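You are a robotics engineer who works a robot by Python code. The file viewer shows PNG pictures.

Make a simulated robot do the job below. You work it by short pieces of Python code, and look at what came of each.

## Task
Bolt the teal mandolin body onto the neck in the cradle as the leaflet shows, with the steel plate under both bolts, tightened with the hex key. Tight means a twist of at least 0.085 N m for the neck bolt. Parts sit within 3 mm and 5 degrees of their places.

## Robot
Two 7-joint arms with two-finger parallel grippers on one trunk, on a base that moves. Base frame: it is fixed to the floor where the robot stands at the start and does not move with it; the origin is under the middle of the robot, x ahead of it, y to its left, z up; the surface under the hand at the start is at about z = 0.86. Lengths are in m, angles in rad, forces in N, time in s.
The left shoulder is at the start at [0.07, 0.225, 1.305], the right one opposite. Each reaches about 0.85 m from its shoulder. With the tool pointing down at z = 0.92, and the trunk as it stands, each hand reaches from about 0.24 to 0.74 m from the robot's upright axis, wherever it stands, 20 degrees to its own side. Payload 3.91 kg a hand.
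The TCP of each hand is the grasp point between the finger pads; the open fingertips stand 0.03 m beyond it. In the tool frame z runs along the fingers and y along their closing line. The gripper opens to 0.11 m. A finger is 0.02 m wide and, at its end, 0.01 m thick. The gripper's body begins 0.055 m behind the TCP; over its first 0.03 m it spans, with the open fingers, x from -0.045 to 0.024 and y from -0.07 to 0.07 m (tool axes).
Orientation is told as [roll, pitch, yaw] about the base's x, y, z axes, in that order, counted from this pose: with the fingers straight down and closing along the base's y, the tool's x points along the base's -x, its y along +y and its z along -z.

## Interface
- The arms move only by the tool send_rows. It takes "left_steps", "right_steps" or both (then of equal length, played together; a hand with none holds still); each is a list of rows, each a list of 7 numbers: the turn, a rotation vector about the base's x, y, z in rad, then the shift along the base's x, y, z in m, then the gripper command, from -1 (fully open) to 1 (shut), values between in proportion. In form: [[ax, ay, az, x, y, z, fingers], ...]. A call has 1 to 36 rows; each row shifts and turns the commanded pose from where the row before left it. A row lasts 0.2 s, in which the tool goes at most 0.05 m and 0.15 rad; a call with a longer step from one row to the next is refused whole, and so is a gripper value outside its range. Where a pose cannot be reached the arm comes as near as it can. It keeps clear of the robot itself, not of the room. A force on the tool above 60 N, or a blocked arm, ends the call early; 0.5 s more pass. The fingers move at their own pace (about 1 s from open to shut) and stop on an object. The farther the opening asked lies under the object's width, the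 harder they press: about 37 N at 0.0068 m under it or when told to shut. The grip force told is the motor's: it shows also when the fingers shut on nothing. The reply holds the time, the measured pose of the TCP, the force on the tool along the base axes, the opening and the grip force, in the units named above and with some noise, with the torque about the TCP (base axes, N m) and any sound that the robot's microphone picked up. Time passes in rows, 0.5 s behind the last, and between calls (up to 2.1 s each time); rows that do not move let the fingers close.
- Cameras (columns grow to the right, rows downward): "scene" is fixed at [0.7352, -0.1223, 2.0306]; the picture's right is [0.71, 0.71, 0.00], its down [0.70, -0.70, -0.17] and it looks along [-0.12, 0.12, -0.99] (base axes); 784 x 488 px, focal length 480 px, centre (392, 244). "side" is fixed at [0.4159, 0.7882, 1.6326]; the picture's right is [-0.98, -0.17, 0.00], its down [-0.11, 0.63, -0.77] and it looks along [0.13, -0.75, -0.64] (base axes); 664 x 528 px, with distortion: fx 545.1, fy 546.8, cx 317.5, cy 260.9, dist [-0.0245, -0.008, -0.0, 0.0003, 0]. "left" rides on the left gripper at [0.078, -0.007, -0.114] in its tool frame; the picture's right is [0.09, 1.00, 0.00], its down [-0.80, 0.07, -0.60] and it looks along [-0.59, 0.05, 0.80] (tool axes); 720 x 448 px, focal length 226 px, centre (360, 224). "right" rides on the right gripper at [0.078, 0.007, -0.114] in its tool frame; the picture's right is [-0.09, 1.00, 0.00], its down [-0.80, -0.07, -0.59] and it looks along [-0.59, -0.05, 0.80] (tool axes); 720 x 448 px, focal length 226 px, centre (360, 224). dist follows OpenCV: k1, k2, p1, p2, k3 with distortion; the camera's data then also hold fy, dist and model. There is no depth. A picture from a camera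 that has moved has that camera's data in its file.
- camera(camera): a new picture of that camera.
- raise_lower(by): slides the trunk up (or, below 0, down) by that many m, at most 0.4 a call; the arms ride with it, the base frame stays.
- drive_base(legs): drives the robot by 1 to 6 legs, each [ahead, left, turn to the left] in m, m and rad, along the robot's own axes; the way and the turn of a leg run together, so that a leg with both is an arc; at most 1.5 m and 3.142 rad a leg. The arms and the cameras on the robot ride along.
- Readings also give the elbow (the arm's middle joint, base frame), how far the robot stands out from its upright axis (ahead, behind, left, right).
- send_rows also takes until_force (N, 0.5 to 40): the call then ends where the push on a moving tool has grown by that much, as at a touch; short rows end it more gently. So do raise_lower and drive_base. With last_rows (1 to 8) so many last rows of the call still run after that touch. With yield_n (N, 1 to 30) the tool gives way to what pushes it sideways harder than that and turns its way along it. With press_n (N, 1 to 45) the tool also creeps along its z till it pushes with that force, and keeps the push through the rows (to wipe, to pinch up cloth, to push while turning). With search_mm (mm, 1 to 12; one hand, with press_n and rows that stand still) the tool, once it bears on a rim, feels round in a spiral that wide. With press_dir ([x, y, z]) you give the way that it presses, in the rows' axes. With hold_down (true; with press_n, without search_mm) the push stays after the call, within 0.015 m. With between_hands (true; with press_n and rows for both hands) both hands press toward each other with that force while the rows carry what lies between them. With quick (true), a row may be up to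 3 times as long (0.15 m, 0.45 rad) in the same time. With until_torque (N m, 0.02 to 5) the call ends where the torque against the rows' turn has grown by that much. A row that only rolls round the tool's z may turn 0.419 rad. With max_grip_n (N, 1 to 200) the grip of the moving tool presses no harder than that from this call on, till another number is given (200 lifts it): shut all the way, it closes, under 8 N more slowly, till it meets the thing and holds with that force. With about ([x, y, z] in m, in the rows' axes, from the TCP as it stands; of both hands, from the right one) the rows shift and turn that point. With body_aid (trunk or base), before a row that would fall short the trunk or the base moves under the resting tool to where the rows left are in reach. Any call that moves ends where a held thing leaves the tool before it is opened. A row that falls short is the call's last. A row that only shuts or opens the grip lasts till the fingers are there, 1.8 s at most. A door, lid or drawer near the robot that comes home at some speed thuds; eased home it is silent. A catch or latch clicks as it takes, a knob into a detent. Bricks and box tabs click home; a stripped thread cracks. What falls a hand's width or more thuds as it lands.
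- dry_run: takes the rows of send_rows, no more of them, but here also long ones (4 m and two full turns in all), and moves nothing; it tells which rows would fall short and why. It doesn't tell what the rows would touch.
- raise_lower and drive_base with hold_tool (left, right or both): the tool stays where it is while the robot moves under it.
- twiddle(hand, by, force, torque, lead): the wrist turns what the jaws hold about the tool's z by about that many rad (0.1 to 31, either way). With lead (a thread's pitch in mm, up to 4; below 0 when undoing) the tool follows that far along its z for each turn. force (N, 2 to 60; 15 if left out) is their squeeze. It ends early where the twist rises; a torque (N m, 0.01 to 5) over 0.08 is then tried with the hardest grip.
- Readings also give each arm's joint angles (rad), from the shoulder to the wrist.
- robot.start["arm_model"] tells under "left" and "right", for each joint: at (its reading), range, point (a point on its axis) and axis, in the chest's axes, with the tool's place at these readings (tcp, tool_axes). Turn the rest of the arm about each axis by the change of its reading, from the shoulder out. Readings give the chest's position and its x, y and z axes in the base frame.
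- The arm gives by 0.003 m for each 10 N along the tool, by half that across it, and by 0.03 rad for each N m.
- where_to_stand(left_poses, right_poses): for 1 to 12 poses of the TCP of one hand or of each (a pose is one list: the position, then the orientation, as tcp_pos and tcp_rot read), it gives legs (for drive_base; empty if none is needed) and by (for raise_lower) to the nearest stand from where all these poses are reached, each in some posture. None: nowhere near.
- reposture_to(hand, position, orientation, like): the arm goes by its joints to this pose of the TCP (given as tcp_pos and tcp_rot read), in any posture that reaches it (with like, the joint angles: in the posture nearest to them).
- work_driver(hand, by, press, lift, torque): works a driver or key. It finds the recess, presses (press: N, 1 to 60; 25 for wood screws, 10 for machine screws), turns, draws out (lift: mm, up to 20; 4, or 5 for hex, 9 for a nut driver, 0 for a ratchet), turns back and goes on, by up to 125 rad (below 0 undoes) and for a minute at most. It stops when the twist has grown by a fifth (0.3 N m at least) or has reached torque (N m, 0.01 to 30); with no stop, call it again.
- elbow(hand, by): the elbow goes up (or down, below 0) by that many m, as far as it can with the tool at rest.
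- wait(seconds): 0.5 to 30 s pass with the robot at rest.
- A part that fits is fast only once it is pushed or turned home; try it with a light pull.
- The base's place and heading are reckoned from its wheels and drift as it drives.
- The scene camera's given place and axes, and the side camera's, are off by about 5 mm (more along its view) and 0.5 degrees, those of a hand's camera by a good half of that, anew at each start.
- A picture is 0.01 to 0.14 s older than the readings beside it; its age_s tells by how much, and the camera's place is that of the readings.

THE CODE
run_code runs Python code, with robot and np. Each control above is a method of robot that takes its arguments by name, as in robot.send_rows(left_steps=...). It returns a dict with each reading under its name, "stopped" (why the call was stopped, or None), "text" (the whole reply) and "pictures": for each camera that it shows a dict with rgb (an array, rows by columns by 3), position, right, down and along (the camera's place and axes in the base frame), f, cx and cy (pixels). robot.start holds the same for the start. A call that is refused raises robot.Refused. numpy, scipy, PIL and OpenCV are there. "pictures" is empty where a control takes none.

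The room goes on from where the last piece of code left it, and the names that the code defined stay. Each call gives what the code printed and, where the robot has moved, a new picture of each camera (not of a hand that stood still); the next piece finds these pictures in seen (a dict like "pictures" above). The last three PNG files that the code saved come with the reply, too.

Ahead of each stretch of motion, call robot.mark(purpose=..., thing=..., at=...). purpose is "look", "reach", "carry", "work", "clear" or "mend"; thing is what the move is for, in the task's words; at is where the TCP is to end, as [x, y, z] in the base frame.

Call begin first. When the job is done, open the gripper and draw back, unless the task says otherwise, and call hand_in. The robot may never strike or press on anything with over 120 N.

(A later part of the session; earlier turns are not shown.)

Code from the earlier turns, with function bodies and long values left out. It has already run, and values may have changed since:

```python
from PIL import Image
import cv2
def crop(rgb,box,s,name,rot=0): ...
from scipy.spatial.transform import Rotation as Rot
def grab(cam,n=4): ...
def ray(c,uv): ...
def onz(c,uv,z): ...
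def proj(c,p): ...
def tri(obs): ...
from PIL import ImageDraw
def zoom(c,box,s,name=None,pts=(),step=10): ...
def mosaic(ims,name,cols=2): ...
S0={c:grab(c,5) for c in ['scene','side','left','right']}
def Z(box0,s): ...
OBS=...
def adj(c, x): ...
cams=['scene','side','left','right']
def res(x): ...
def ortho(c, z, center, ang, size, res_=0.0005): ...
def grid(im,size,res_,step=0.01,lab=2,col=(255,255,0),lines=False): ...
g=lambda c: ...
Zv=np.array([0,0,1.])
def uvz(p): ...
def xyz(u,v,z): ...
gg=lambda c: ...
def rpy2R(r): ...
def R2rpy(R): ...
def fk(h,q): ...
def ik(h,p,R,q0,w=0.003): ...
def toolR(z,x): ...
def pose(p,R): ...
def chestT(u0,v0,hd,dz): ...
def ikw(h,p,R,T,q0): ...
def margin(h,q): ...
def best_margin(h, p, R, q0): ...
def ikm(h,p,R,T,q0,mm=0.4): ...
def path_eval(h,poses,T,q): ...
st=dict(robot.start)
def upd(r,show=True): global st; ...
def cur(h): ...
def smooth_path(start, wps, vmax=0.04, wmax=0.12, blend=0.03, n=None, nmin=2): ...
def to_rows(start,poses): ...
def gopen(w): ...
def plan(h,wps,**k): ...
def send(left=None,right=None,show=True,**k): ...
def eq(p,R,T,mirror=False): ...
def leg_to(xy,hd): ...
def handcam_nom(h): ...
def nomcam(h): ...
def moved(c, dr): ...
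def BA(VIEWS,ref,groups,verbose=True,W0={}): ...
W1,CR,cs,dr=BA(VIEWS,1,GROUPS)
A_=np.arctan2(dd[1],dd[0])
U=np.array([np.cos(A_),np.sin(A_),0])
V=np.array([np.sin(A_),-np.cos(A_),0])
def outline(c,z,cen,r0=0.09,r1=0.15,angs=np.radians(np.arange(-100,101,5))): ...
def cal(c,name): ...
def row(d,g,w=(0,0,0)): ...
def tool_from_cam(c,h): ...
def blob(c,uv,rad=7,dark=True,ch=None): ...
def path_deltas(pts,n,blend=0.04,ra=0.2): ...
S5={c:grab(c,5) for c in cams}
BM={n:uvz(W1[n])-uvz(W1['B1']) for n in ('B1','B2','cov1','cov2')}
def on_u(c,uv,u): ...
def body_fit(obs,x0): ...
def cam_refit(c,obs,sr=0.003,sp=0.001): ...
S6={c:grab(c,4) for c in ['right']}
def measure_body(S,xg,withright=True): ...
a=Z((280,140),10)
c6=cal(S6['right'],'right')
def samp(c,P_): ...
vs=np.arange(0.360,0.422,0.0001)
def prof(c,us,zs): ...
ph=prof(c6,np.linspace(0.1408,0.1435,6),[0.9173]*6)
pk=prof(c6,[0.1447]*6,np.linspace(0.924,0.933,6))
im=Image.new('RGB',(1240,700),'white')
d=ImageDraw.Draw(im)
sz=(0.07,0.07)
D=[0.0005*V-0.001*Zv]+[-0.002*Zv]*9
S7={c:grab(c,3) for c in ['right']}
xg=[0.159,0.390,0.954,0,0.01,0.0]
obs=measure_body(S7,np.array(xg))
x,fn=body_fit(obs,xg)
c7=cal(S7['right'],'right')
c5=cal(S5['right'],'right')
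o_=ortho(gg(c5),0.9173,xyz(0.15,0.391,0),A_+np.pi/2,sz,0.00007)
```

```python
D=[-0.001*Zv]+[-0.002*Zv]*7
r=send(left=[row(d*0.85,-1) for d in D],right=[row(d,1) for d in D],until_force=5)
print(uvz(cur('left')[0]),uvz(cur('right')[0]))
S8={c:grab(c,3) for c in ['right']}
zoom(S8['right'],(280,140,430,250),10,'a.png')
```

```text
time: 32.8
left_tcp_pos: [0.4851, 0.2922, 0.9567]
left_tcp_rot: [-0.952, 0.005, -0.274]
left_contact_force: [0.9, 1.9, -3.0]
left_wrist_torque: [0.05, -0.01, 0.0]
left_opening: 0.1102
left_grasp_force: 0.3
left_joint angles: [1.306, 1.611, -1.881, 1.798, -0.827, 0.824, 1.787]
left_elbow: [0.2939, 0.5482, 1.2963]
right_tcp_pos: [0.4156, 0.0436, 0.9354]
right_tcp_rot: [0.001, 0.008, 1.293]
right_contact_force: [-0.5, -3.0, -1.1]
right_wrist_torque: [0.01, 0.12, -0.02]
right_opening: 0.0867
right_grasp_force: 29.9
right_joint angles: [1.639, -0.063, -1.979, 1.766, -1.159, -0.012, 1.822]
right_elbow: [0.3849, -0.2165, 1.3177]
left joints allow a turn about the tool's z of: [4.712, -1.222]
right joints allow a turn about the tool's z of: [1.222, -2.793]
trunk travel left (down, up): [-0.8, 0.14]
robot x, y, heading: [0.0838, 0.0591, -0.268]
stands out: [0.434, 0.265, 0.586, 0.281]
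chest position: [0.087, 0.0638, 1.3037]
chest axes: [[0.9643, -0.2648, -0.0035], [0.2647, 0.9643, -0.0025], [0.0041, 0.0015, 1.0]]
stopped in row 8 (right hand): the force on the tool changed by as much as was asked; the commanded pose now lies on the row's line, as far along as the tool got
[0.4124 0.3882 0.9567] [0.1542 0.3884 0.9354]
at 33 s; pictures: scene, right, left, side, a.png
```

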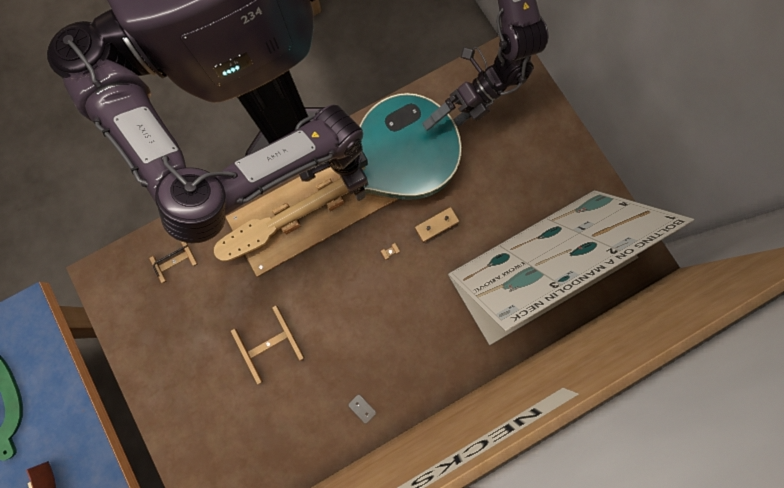

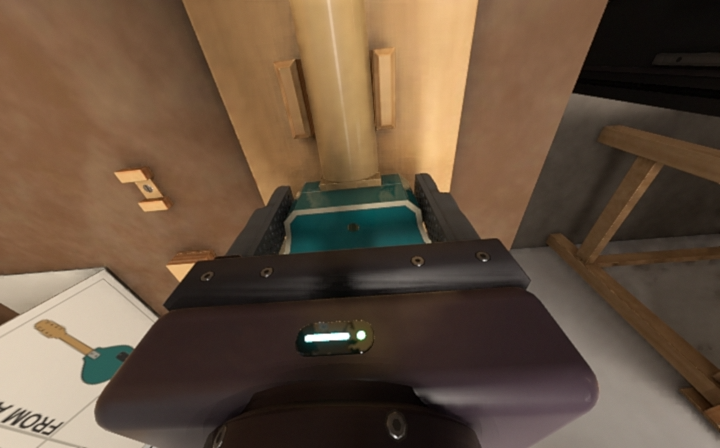

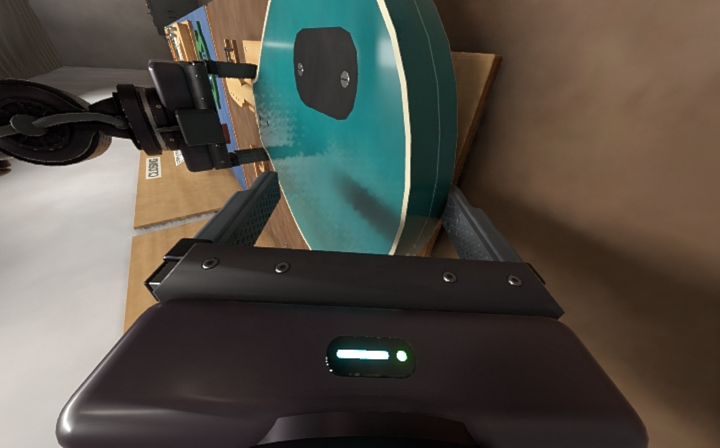

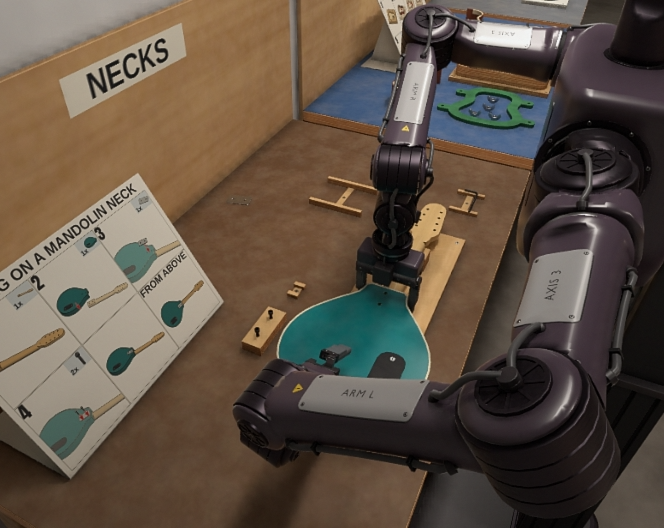

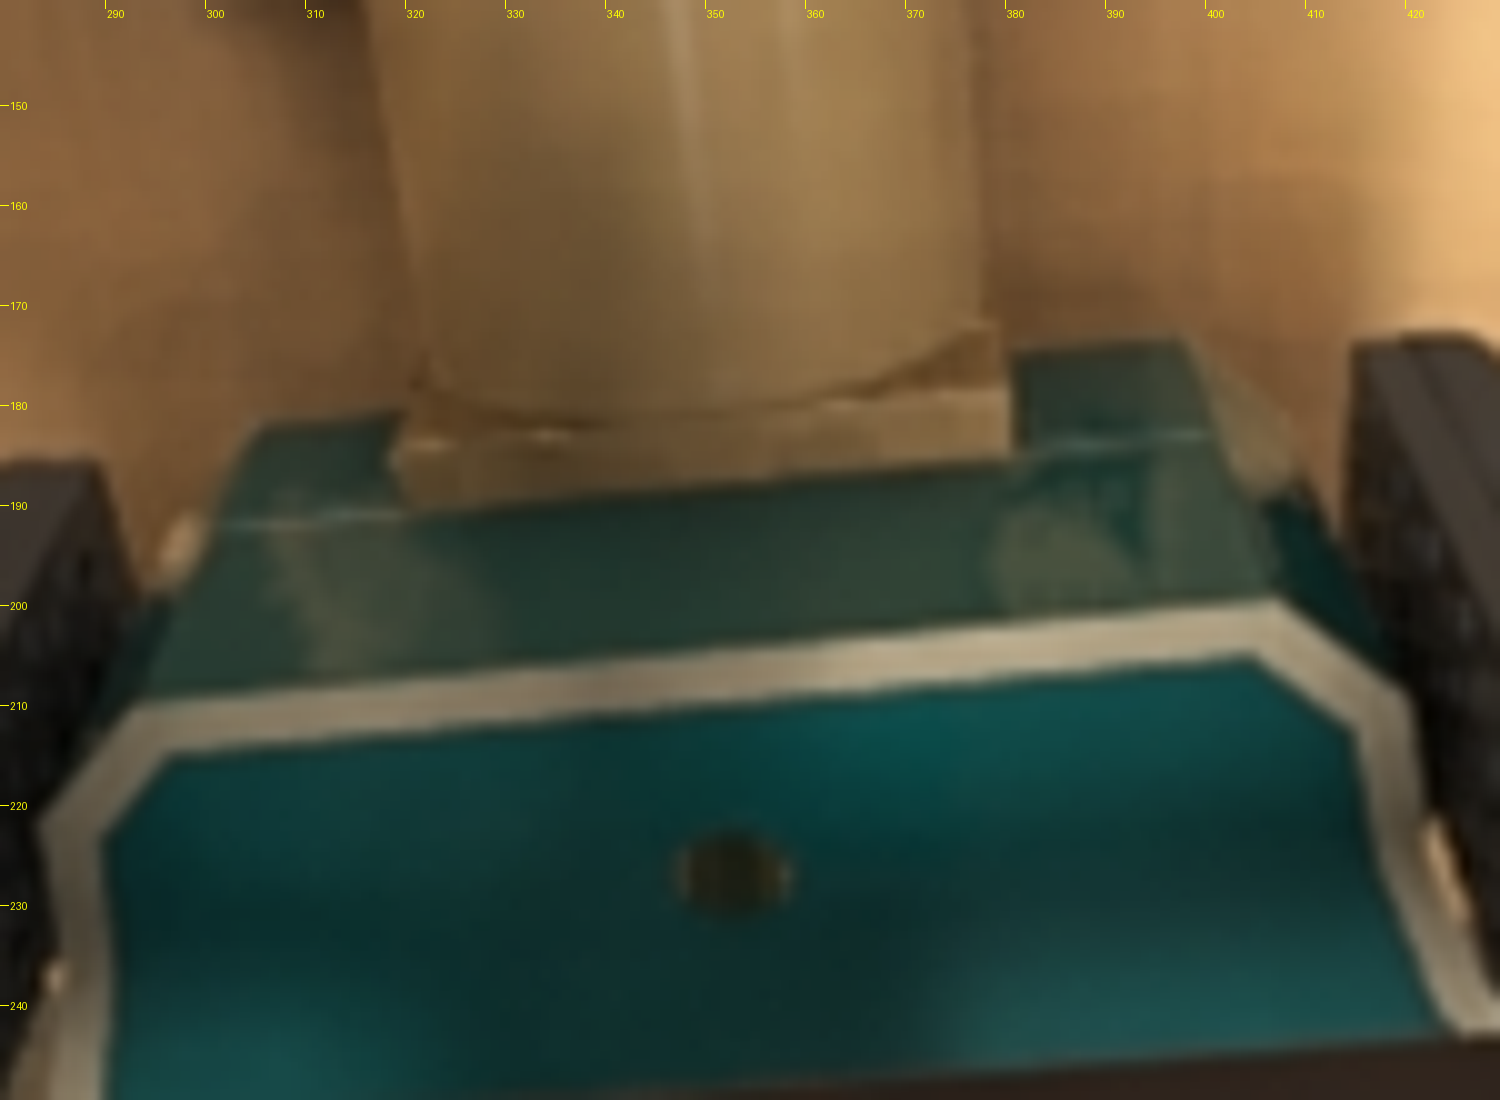

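```python
S8['right']=grab('right',6); S8.update({c:grab(c,6) for c in ['side','scene']})
c8=cal(S8['right'],'right')
us=np.arange(0.130,0.152,0.0001)
pr=samp(c8,np.array([[xyz(u,v,0.9173) for u in us] for v in np.r_[np.linspace(0.3725,0.377,8)]])).mean(0)
pr2=samp(c8,np.array([[xyz(u,v,0.9173) for u in us] for v in np.r_[np.linspace(0.400,0.405,8)]])).mean(0)
for p_ in (pr,pr2):
    g_=np.gradient(p_[:,0]); print('edges',us[g_.argmax()],us[g_.argmin()])
o_=ortho(gg(c8),0.9173,xyz(0.14,0.389,0),A_+np.pi/2,sz,0.00007); grid(cv2.normalize(o_,None,0,255,cv2.NORM_MINMAX),sz,0.00007,step=0.002,lab=5,lines=True).save('a.png')
xg=[0.1598,0.3894,0.939,0,0.0,0.003]
obs=measure_body(S8,np.array(xg)); x,fn=body_fit(obs,xg); print('body',x,fn)
for z in (0.938,0.939,0.94): print(z,uvz(onz(c8,a(731,876),z)),uvz(onz(c8,a(700,639),z)))
for n in ('h1','h4'): print(blob(S0['scene'],OBS[n]['scene'],3),blob(S8['scene'],OBS[n]['scene'],3))
```

```text
edges 0.139199999999999 0.14419999999999844
edges 0.139199999999999 0.14419999999999844
side B1 [385.5847 293.3111   1.4767] [385.9671 293.3047]
side B2 [379.4706 304.1561   1.4629] [379.8191 304.3659]
side cov1 [392.5166 358.943    2.3282] [393.0056 359.2559]
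scene cov1 [391.3068 123.8368   1.9285] [391.3137 123.6083]
scene cov2 [414.5811 111.149    1.9602] [414.6763 110.9473]
body [ 0.1595  0.3902  0.9385 -0.0007 -0.0044  0.0037] [-0.0069 -0.2208 -0.0765  0.2913  0.4778 -0.1437  0.1009  0.2376  0.3969  0.0912 -0.0684]
0.938 [0.1606 0.3899 0.938 ] [0.1435 0.3897 0.938 ]
0.939 [0.1599 0.3898 0.939 ] [0.1429 0.3896 0.939 ]
0.94 [0.1591 0.3897 0.94  ] [0.1423 0.3895 0.94  ]
[229.5    253.8536   1.4548] [229.9771 254.1685   1.2059]
[258.2002 240.6154   1.3685] [258.4031 240.9588   1.339 ]
at 33 s; pictures: a.png
```

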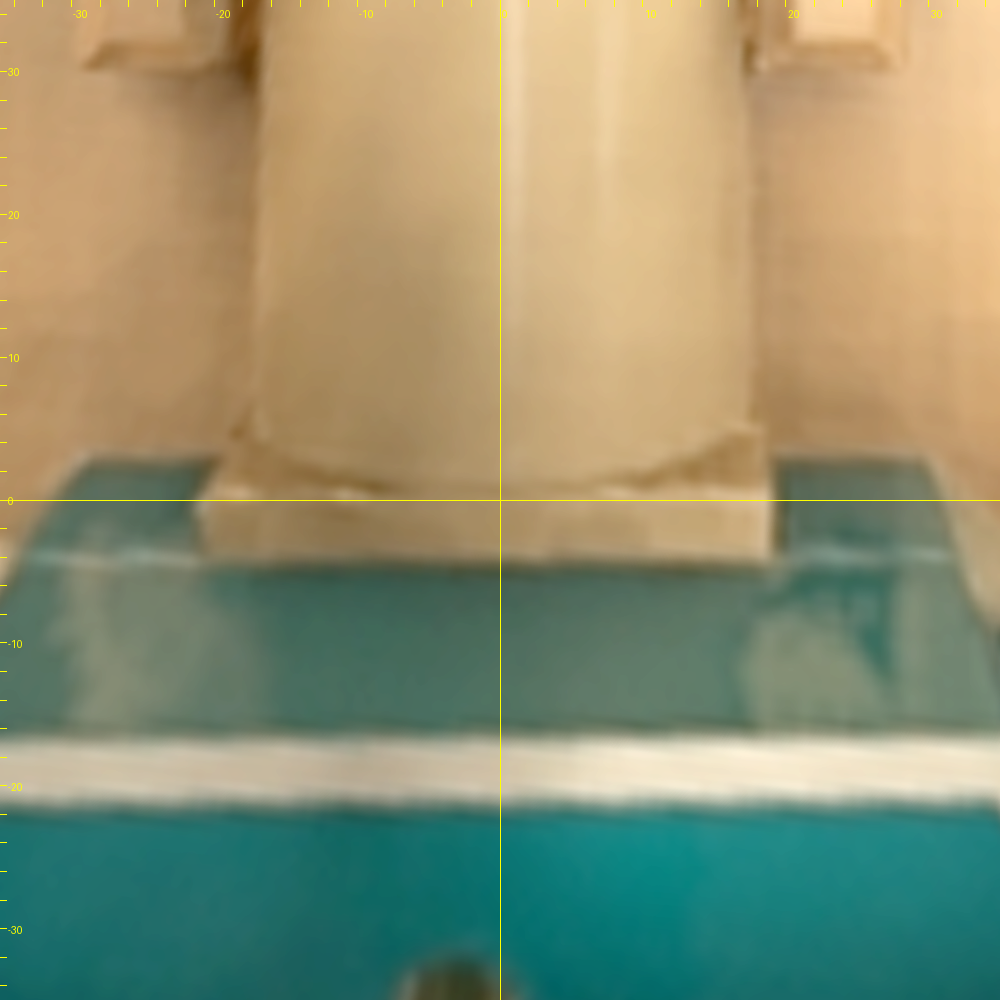

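```python
robot.mark(purpose='work',thing='teal mandolin body',at=(cur('right')[0]-0.0012*U).tolist())
D=[-0.0006*U+0.0004*Zv,-0.0006*U,0*U,0*U]
r=send(left=[row(d,-1) for d in D],right=[row(d,1) for d in D],show=False)
print(st['left_mean force'],st['right_mean force'])
def strip():
    c8=cal(grab('right',5),'right')
    for vv in (np.linspace(0.3725,0.377,8),np.linspace(0.400,0.405,8)):
        p_=samp(c8,np.array([[xyz(u,v,0.9173) for u in us] for v in vv])).mean(0)
        g_=np.gradient(p_[:,0]); print('edges',us[g_.argmax()],us[g_.argmin()],us[g_.argmin()]-us[g_.argmax()])
    o_=ortho(gg(c8),0.9173,xyz(0.14,0.389,0),A_+np.pi/2,sz,0.00007); grid(cv2.normalize(o_,None,0,255,cv2.NORM_MINMAX),sz,0.00007,step=0.002,lab=5,lines=True).save('a.png')
strip()
```

```text
[1.39, 5.39, -3.92] [-2.74, -5.15, -0.66]
edges 0.139199999999999 0.14419999999999844 0.004999999999999449
edges 0.139099999999999 0.14439999999999842 0.005299999999999416
at 34 s; pictures: scene, side, a.png
```

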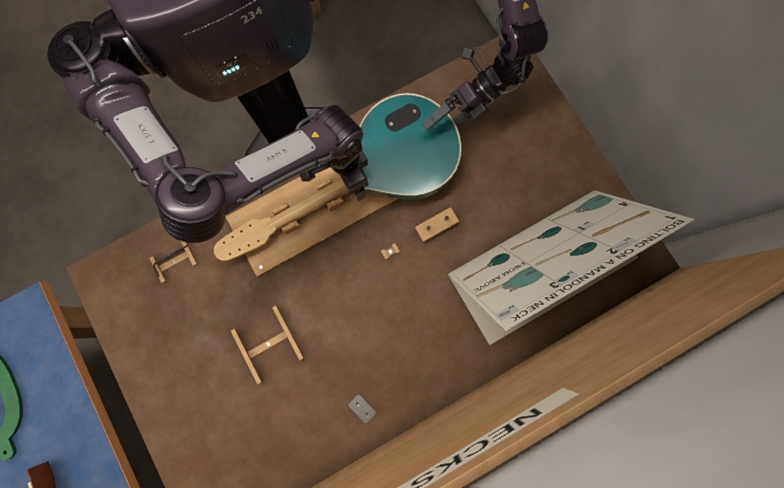

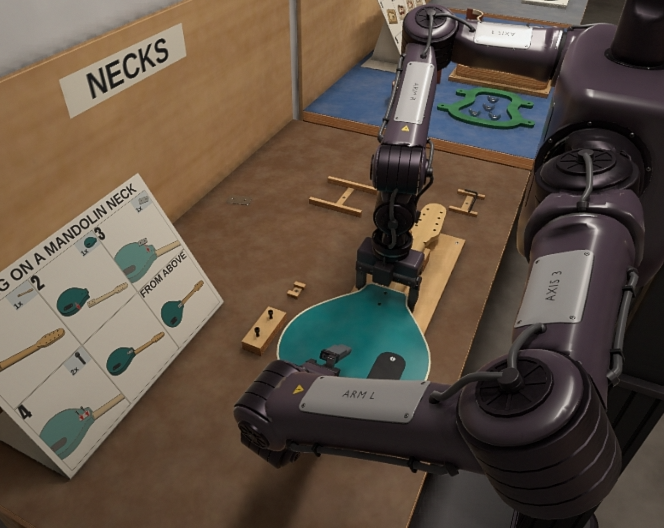

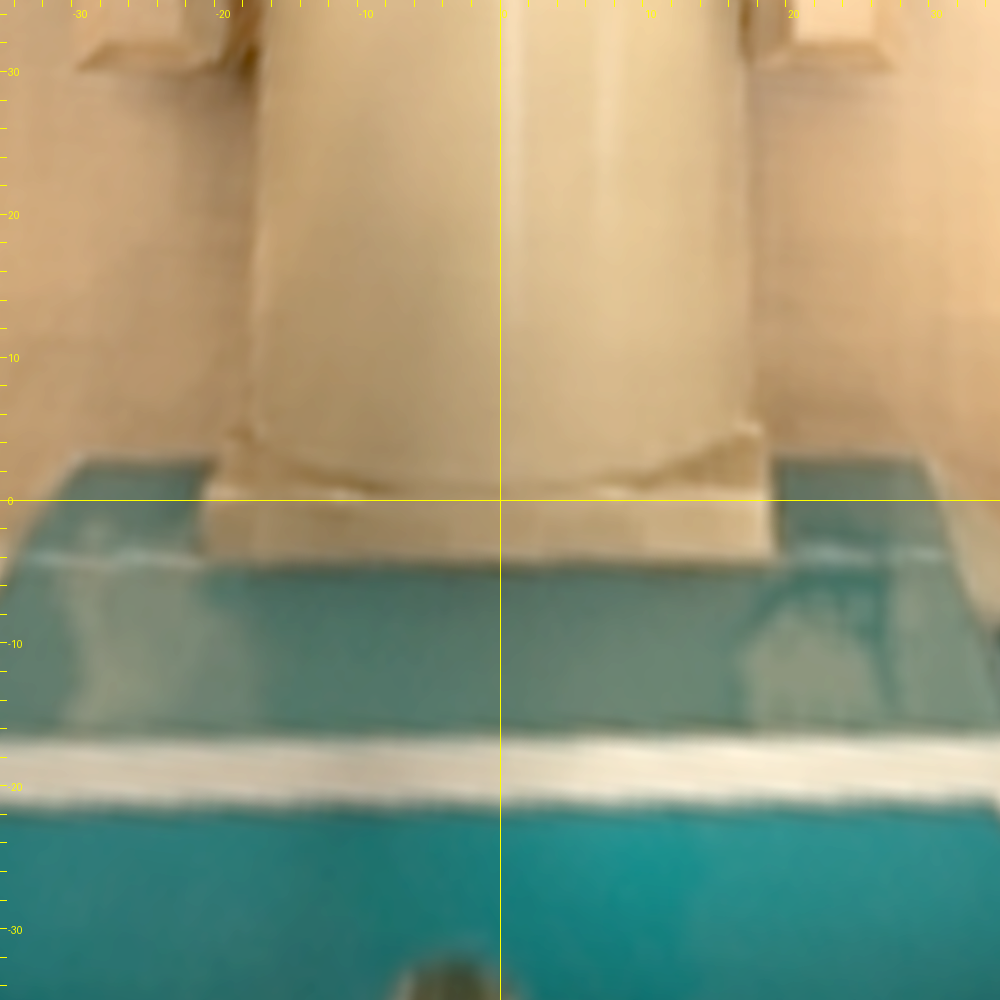

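```python
D=[-0.0008*U,-0.0007*U,0*U,0*U]
r=send(left=[row(d,-1) for d in D],right=[row(d,1) for d in D],show=False)
print(uvz(st['left_mean force']),uvz(st['right_mean force']),uvz(cur('left')[0]),uvz(cur('right')[0]))
strip()
```

```text
[ 5.2905 -0.1338 -4.26  ] [-3.1357  0.2252 -1.26  ] [0.4117 0.3874 0.956 ] [0.1525 0.389  0.9353]
edges 0.13959999999999895 0.14389999999999847 0.004299999999999526
edges 0.13969999999999894 0.14399999999999846 0.004299999999999526
at 35 s; pictures: scene, side, a.png
```

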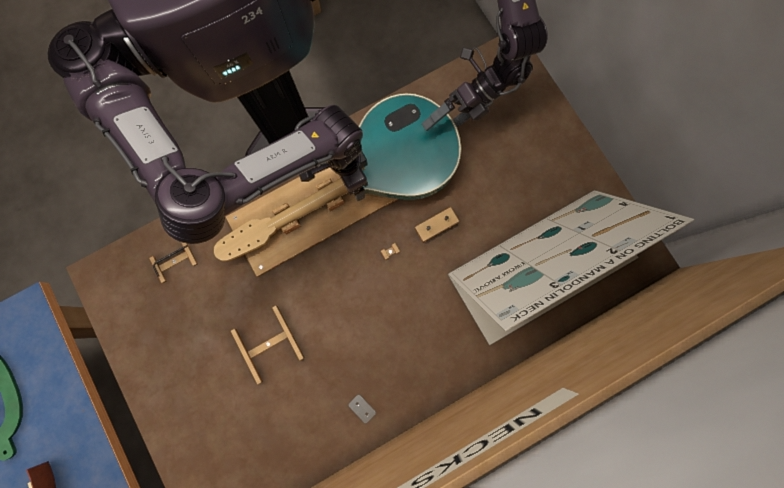

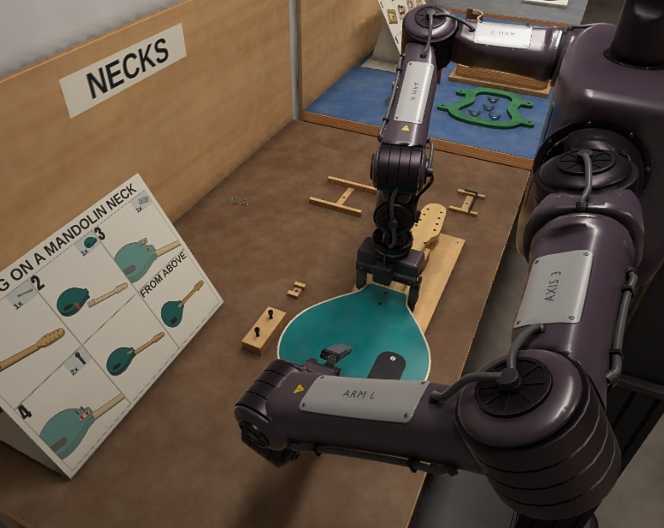

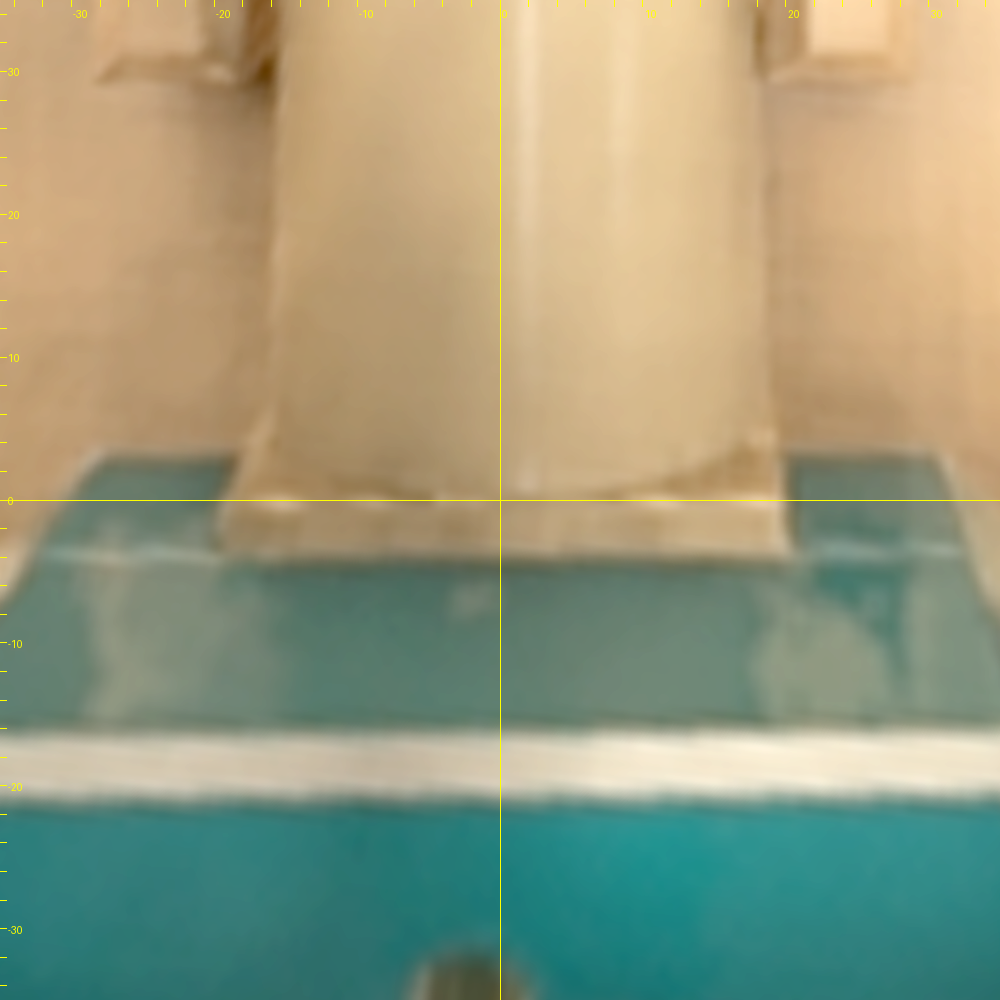

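```python
Pc=(W1['P1']+W1['P2'])/2; print(Pc,uvz(Pc),W1['P2']-W1['P1'])
Rp=rpy2R([0,0,0.0]); qR=np.array(st['right_joint angles'])
for rel in (25,35,45):
  for u0,v0 in [(0.085,0.08),(0.085,0.11),(0.085,0.14),(0.085,0.17),(0.04,0.11),(0.04,0.14)]:
    T=chestT(u0,v0,np.radians(rel-15.67),0)
    a_=path_eval('right',[(np.r_[Pc[:2],z],Rp) for z in (0.99,0.889)],T,[1.7,0.7,-2.1,1.0,-1.2,0.4,1.5])
    print(rel,u0,v0,'%.4f %.2f j%d'%(a_[0],*a_[1]),a_[2][-1])
```

```text
[ 0.8117 -0.3165  0.8592] [-0.0855  0.867   0.8592] [ 0.0325 -0.0004 -0.0005]
25 0.085 0.08 0.0179 0.01 j3 [ 1.3251  0.3966 -2.5606  0.1949 -0.7641  0.8988  2.1042]
25 0.085 0.11 0.0002 0.01 j3 [ 1.372   0.4174 -2.5606  0.2994 -0.8329  0.8819  2.0774]
25 0.085 0.14 0.0000 0.26 j5 [ 1.4441  0.608  -2.169   0.6015 -1.0613  0.4687  1.8837]
25 0.085 0.17 0.0000 0.27 j5 [ 1.5219  0.7577 -2.1677  0.9118 -1.0274  0.34    1.9942]
25 0.04 0.11 0.0018 0.01 j3 [ 1.3539  0.3283 -2.5606  0.2458 -0.8572  0.8908  2.1205]
25 0.04 0.14 0.0000 0.27 j5 [ 1.4385  0.5127 -2.1733  0.5626 -1.0717  0.4776  1.9436]
35 0.085 0.08 0.0002 0.02 j3 [ 1.3394  0.6315 -2.5437  0.29   -0.7925  0.9129  2.067 ]
35 0.085 0.11 0.0000 0.23 j5 [ 1.4212  0.8193 -2.1678  0.5864 -1.0421  0.5034  1.8462]
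35 0.085 0.14 0.0000 0.23 j5 [ 1.5104  0.9771 -2.1672  0.897  -1.0188  0.3576  1.9407]
35 0.085 0.17 0.0000 0.21 j5 [ 1.5623  1.0894 -2.1677  1.1077 -1.0159  0.2539  2.0002]
35 0.04 0.11 0.0000 0.24 j5 [ 1.4277  0.7415 -2.1683  0.5816 -1.051   0.4947  1.9153]
35 0.04 0.14 0.0000 0.24 j5 [ 1.5138  0.8953 -2.1673  0.8968 -1.0227  0.3532  2.0209]
45 0.085 0.08 0.0000 0.20 j5 [ 1.3334  0.9713 -2.1682  0.4519 -1.0187  0.6173  1.786 ]
45 0.085 0.11 0.0000 0.17 j5 [ 1.4682  1.1659 -2.1667  0.819  -1.0025  0.4178  1.8719]
45 0.085 0.14 0.0000 0.13 j5 [ 1.5408  1.2932 -2.1679  1.0424 -1.0094  0.2932  1.9194]
45 0.085 0.17 0.0000 0.08 j5 [ 1.5912  1.4003 -2.1689  1.2204 -1.0225  0.1928  1.9559]
45 0.04 0.11 0.0000 0.19 j5 [ 1.4843  1.0995 -2.1668  0.8418 -1.0102  0.3968  1.9528]
45 0.04 0.14 0.0000 0.16 j5 [ 1.5491  1.2188 -2.1677  1.0627 -1.0127  0.2795  2.0093]
at 35 s; pictures: none, as the robot has not moved
```

```python
def pad(rows,n): return rows+[row([0,0,0],rows[-1][6])]*(n-len(rows))
pl0,Rl0=cur('left'); pr0,Rr0=cur('right')
Rdown=toolR(-Zv,-V)
rl=[row(-0.002*Zv,-1),row(-0.002*Zv+0.002*U,-1),row(0.008*U,-1),row(0.012*U,-1)]
s=(pl0-0.004*Zv+0.022*U,Rl0,-1)
rl+=to_rows(s,smooth_path(s,[(xyz(0.448,0.395,1.035),Rl0,-1),(xyz(0.37,0.53,1.07),Rdown,gopen(0.03))],vmax=0.03,wmax=0.11,blend=0.025))
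rr=[row([0,0,0],1)]*2+[row([0,0,0],-1)]*4
s=(pr0,Rr0,-1)
pRa=xyz(-0.04,0.62,1.03)
rr+=to_rows(s,smooth_path(s,[(pr0+0.08*Zv,Rr0,-1),(pRa,rpy2R([0,0,0.35]),gopen(0.065))],vmax=0.035,blend=0.03))
n=max(len(rl),len(rr)); rl=pad(rl,n); rr=pad(rr,n); print(n)
t=robot.dry_run(left_steps=rl,right_steps=rr)['text']; print(t)
if t.startswith('every row'):
    robot.mark(purpose='clear',thing='teal mandolin body',at=pRa.tolist())
    r=send(left=rl,right=rr)
```

```text
19
every row is in reach
time: 40.6
left_tcp_pos: [0.6084, 0.2087, 1.0705]
left_tcp_rot: [-0.001, 0.0, -0.272]
left_contact_force: [0.7, -0.5, -0.3]
left_wrist_torque: [0.01, 0.02, 0.02]
left_opening: 0.0303
left_grasp_force: 0.0
left_joint angles: [1.941, 0.979, -1.936, 1.834, -1.463, 0.178, 2.393]
left_elbow: [0.4382, 0.4452, 1.365]
right_tcp_pos: [0.5873, -0.2078, 1.0302]
right_tcp_rot: [-0.003, -0.006, 0.354]
right_contact_force: [-0.1, -0.3, 0.5]
right_wrist_torque: [0.01, -0.01, 0.0]
right_opening: 0.0649
right_grasp_force: 0.0
right_joint angles: [1.822, 0.386, -2.007, 1.379, -1.271, 0.284, 1.936]
right_elbow: [0.3314, -0.3396, 1.3685]
left joints allow a turn about the tool's z of: [5.411, -0.524]
right joints allow a turn about the tool's z of: [1.047, -5.236]
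trunk travel left (down, up): [-0.8, 0.14]
robot x, y, heading: [0.0838, 0.0591, -0.267]
stands out: [0.612, 0.265, 0.54, 0.399]
chest position: [0.0886, 0.0609, 1.3032]
chest axes: [[0.9643, -0.2647, -0.0046], [0.2647, 0.9643, -0.0007], [0.0046, -0.0005, 1.0]]
at 41 s; pictures: scene, right, left, side
```

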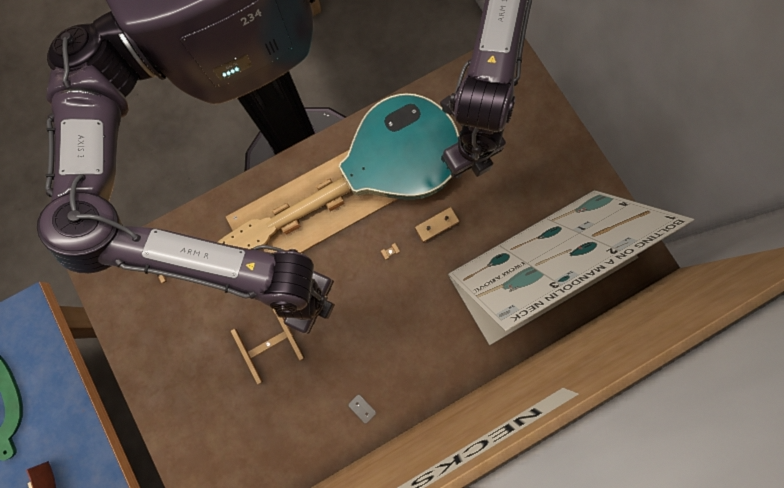

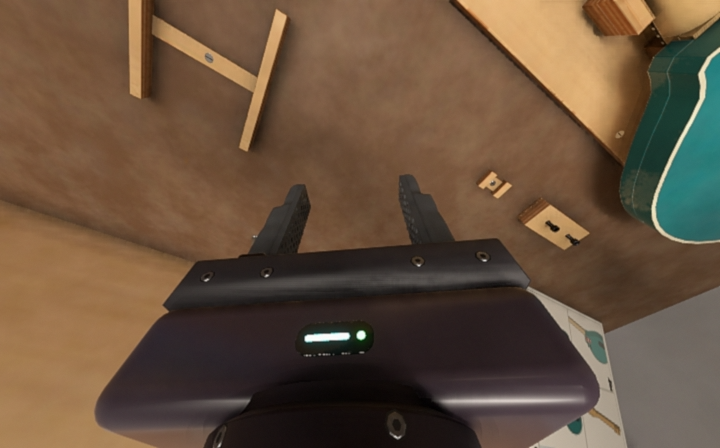

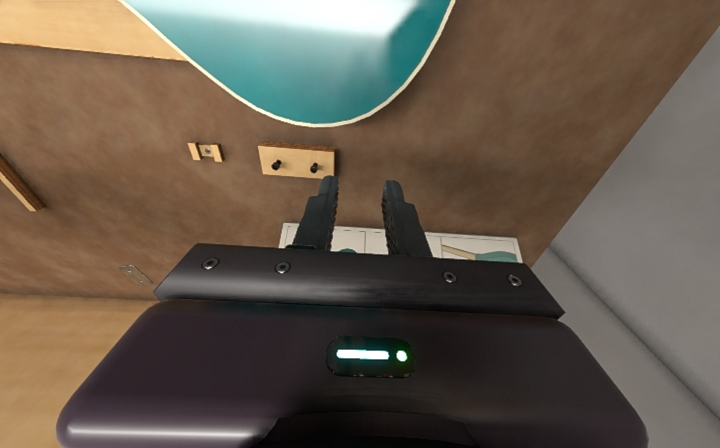

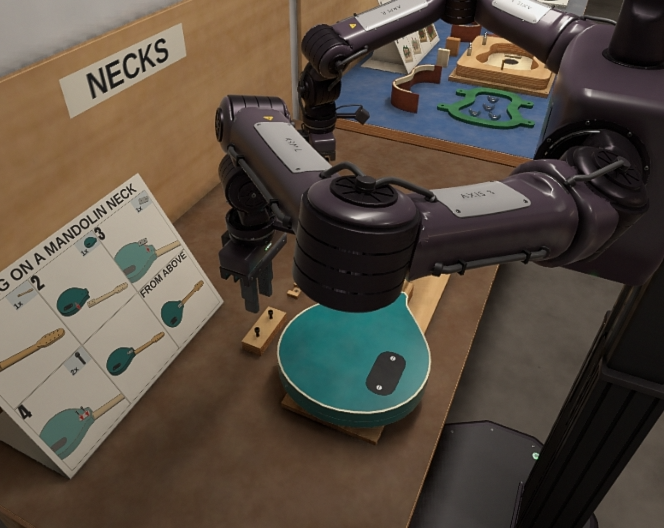

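```python
S9={c:grab(c,5) for c in cams}
csc=cal(S9['scene'],'scene'); csd=cal(S9['side'],'side')
def bpt(x,m):
    q=Rot.from_rotvec(x[3:]).as_matrix()@np.array([m[0],-m[1],m[2]]); return xyz(x[0]+q[0],x[1]-q[1],x[2]+q[2])
xg=np.array([0.159,0.3895,0.9385,0,0,0.002]); obs=[]
for c,n,dark,rad in ((csc,'B1',True,3),(csc,'B2',True,3),(csd,'cov1',False,4),(csd,'cov2',False,4),(csc,'cov1',False,4),(csc,'cov2',False,4)):
    b=blob(c,proj(c,bpt(xg,BM[n])),rad,dark); obs.append((c,n,b[:2],.3))
xB,fn=body_fit(obs,xg); print(xB,fn)
mosaic([zoom(S9['left'],(250,135,345,190),9),zoom(S9['right'],(510,190,600,255),9),zoom(S9['left'],(110,250,170,300),12),zoom(S9['scene'],(330,145,390,200),12)],'a.png')
```

```text
[ 0.1583  0.39    0.9391  0.0002 -0.0002  0.0037] [-0.0253 -0.4244  0.1962  0.3144  0.6116 -0.0956  0.2519 -0.1017  0.4764  0.6941  0.4619  0.0947  0.017 ]
at 41 s; pictures: a.png
```

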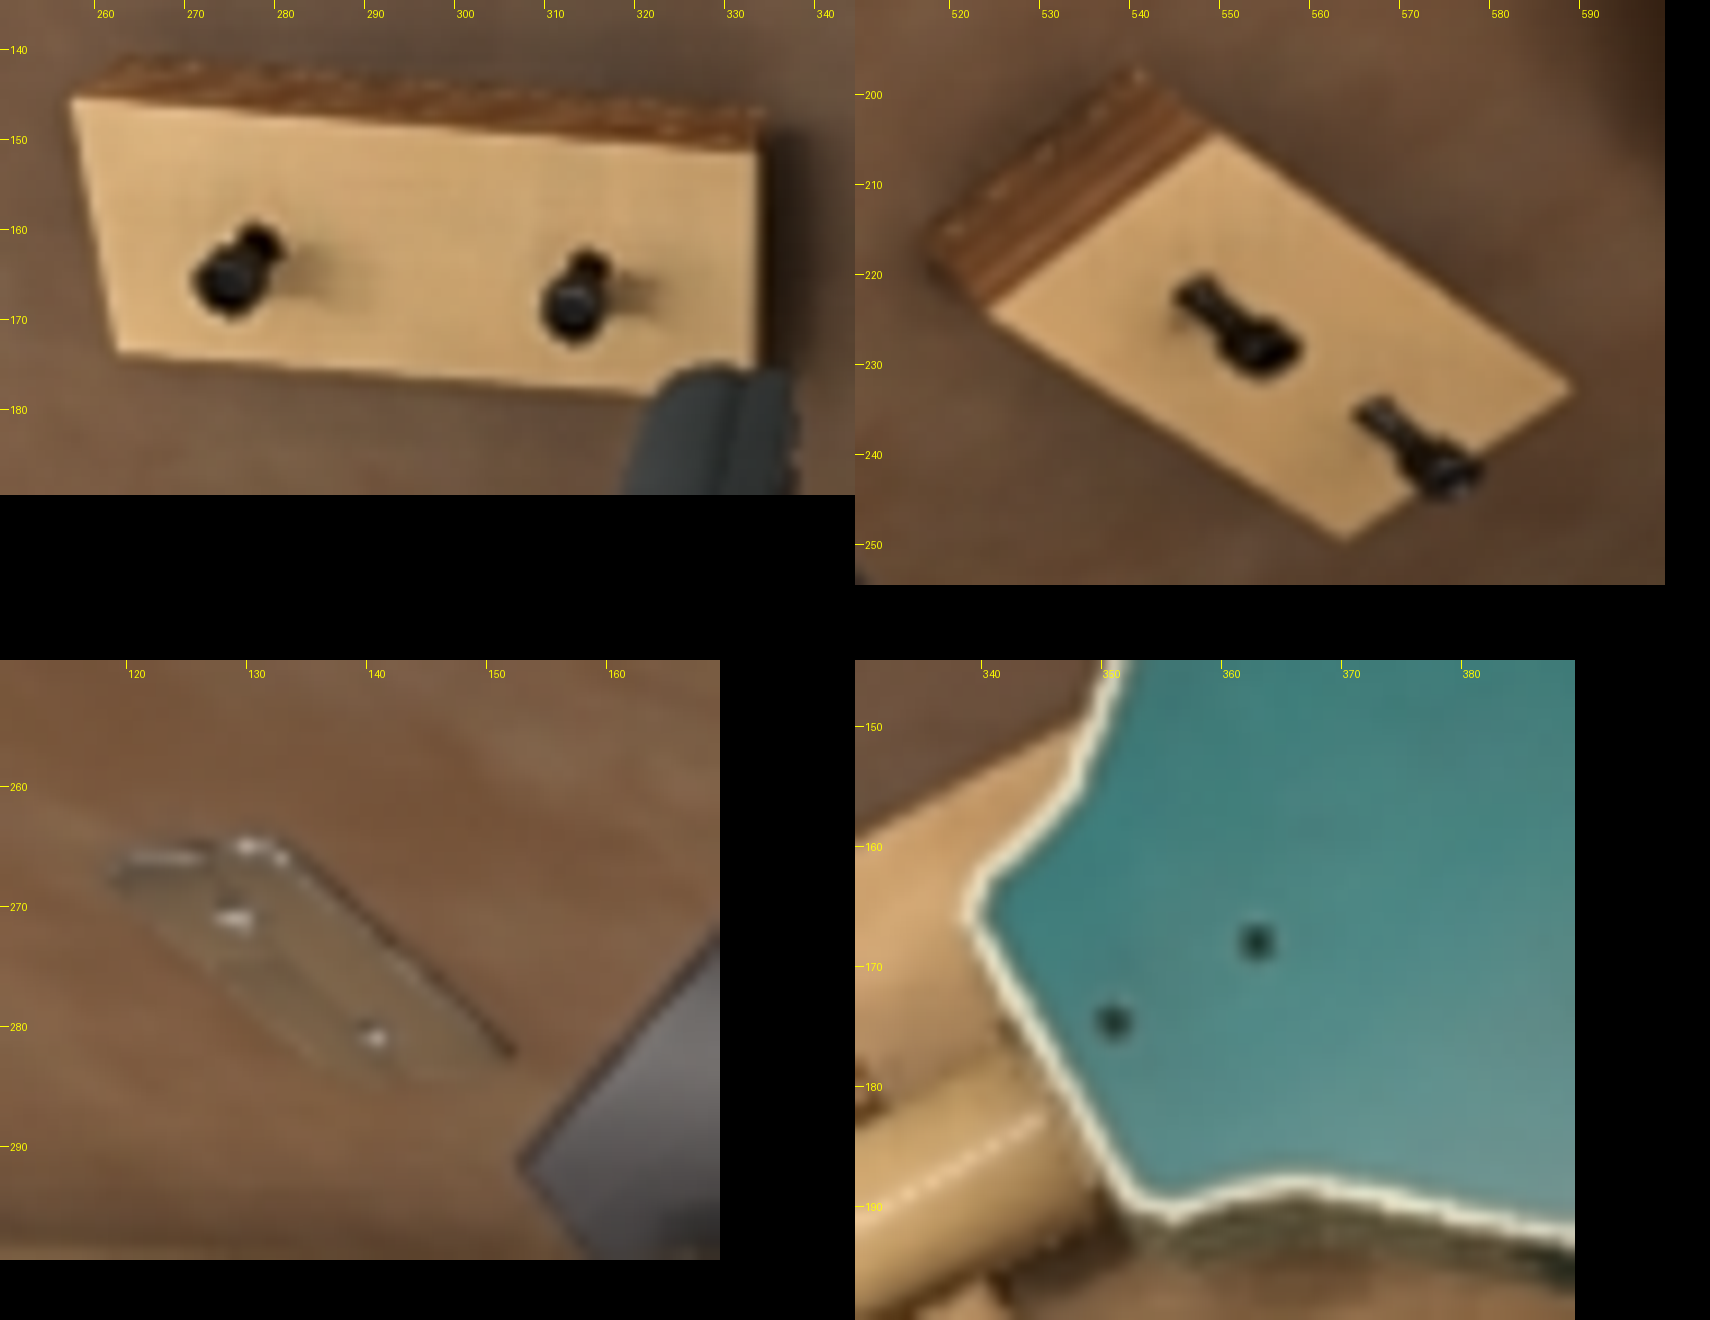

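```python
STAND_B=list(st['robot x, y, heading'])
lg=leg_to(xyz(0.085,0.125,0),np.radians(35-15.67)); print(lg)
robot.mark(purpose='reach',thing='steel plate',at=[float(Pc[0]),float(Pc[1]),0.89])
r=upd(robot.drive_base(legs=[lg],hold_tool='right'))
```

```text
[0.05999571574530325, -0.013306096371994895, 0.6043721444105039]
time: 45.5
left_tcp_pos: [0.5291, 0.4255, 1.0728]
left_tcp_rot: [0.0, 0.002, 0.208]
left_contact_force: [-0.2, 0.0, 0.1]
left_wrist_torque: [-0.02, -0.01, 0.0]
left_opening: 0.0303
left_grasp_force: 0.1
left_joint angles: [1.937, 0.976, -1.937, 1.829, -1.461, 0.178, 2.391]
left_elbow: [0.2661, 0.5538, 1.362]
right_tcp_pos: [0.5829, -0.2141, 1.0293]
right_tcp_rot: [0.001, -0.005, 0.341]
right_contact_force: [-0.2, -0.4, -0.1]
right_wrist_torque: [-0.01, 0.02, 0.01]
right_opening: 0.0649
right_grasp_force: 0.1
right_joint angles: [1.988, 1.358, -2.07, 2.058, -1.443, 0.028, 2.124]
right_elbow: [0.3825, -0.4183, 1.3272]
trunk travel left (down, up): [-0.8, 0.14]
robot x, y, heading: [0.1263, 0.0514, 0.213]
stands out: [0.522, 0.265, 0.538, 0.587]
chest position: [0.1334, 0.0521, 1.3048]
chest axes: [[0.9772, 0.2122, -0.0037], [-0.2122, 0.9772, 0.0003], [0.0037, 0.0004, 1.0]]
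cut short: leg 1
at 46 s; pictures: scene, right, left, side
```

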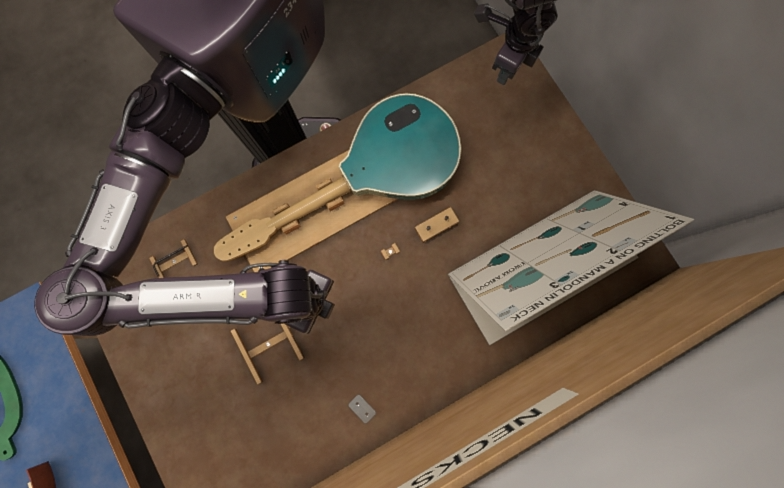

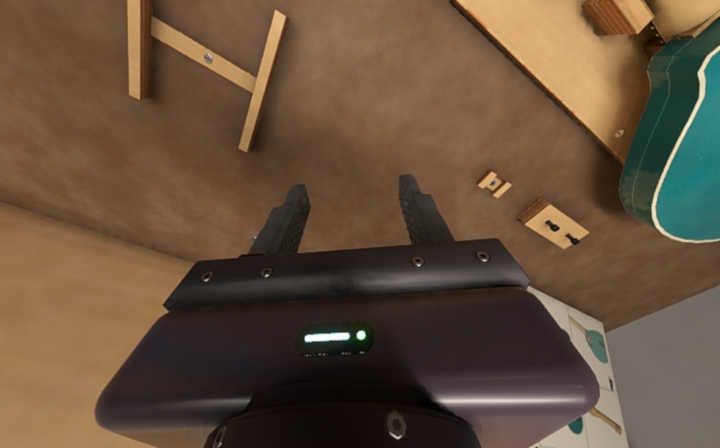

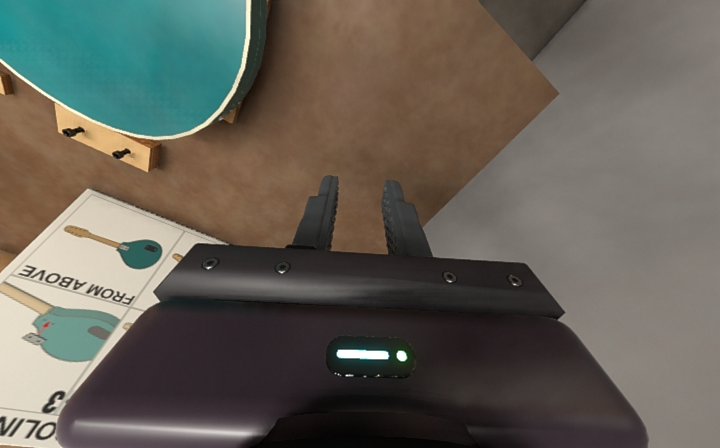

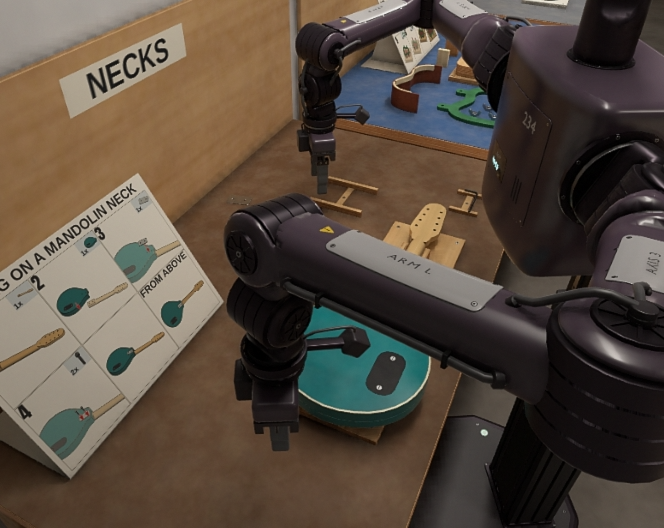

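```python
S10={c:grab(c,4) for c in ['right','left']}
def feats_right(S):
    return {'rest':blob(S,(493,184),4)[:2],'hrest':blob(S,(209,58),6,True)[:2]}
f9,f10=feats_right(S9['right']),feats_right(S10['right']); print(f9,f10)
c9,c10=cal(S9['right'],'right'),cal(S10['right'],'right')
for n in f9: print(n,onz(c9,f9[n],0.8615),onz(c10,f10[n],0.8615))
print(W1['rest'],onz(cal(S9['scene'],'scene'),blob(S9['scene'],(268.5,344),3,False)[:2],0.8615))
for dx in (0,):
    p=np.array([Pc[0]-0.006,Pc[1]-0.008,0.889])
    print(robot.dry_run(right_steps=to_rows(cur('right'),[(p+0.06*Zv,Rp,0),(p,Rp,0)]))['text'])
```

```text
{'rest': array([492.9186, 183.685 ]), 'hrest': array([208.9928,  58.1726])} {'rest': array([492.7396, 183.4093]), 'hrest': array([208.1171,  59.3613])}
rest [ 0.6004 -0.0084  0.8615] [ 0.5988 -0.0154  0.8615]
hrest [ 0.5515 -0.37    0.8615] [ 0.5466 -0.3753  0.8615]
[ 0.5985 -0.009   0.8613] [ 0.5518 -0.3698  0.8615]
every row is in reach
at 46 s; pictures: scene, side
```

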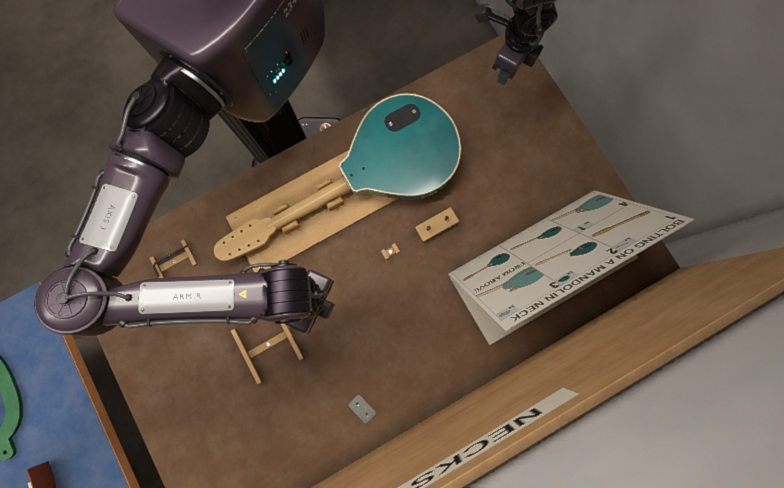

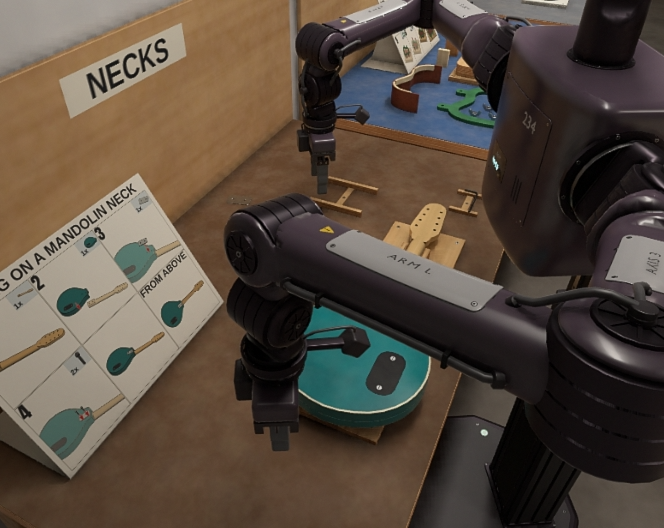

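```python
pP=np.array([0.8072,-0.3245,0.922]); Rp=rpy2R([0,0,-0.02])
rr=plan('right',[(pP+np.array([-0.02,0.01,0.04]),Rp,gopen(0.065)),(pP,Rp,gopen(0.065))],vmax=0.033)
r=send(right=rr)
S11={'right':grab('right',5)}
zoom(S11['right'],(270,140,440,260),8,'a.png')
```

```text
time: 48.4
left_tcp_pos: [0.529, 0.4255, 1.073]
left_tcp_rot: [0.0, 0.001, 0.208]
left_contact_force: [0.5, 0.2, -0.4]
left_wrist_torque: [0.0, -0.01, -0.02]
left_opening: 0.0303
left_grasp_force: 0.0
left_joint angles: [1.939, 0.981, -1.936, 1.834, -1.463, 0.178, 2.393]
left_elbow: [0.2693, 0.5564, 1.3623]
right_tcp_pos: [0.8133, -0.3249, 0.9198]
right_tcp_rot: [-0.003, 0.002, -0.019]
right_contact_force: [0.3, -0.4, 0.5]
right_wrist_torque: [0.02, -0.02, 0.0]
right_opening: 0.0649
right_grasp_force: 0.1
right_joint angles: [1.456, 0.571, -2.295, 0.389, -1.098, 0.66, 1.824]
right_elbow: [0.5309, -0.2466, 1.2601]
right joints allow a turn about the tool's z of: [1.222, -5.061]
trunk travel left (down, up): [-0.8, 0.14]
robot x, y, heading: [0.1262, 0.0514, 0.215]
stands out: [0.637, 0.265, 0.539, 0.572]
chest position: [0.1364, 0.0514, 1.3051]
chest axes: [[0.9772, 0.2122, -0.0047], [-0.2122, 0.9772, 0.0004], [0.0047, 0.0006, 1.0]]
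at 48 s; pictures: scene, right, side, a.png
```

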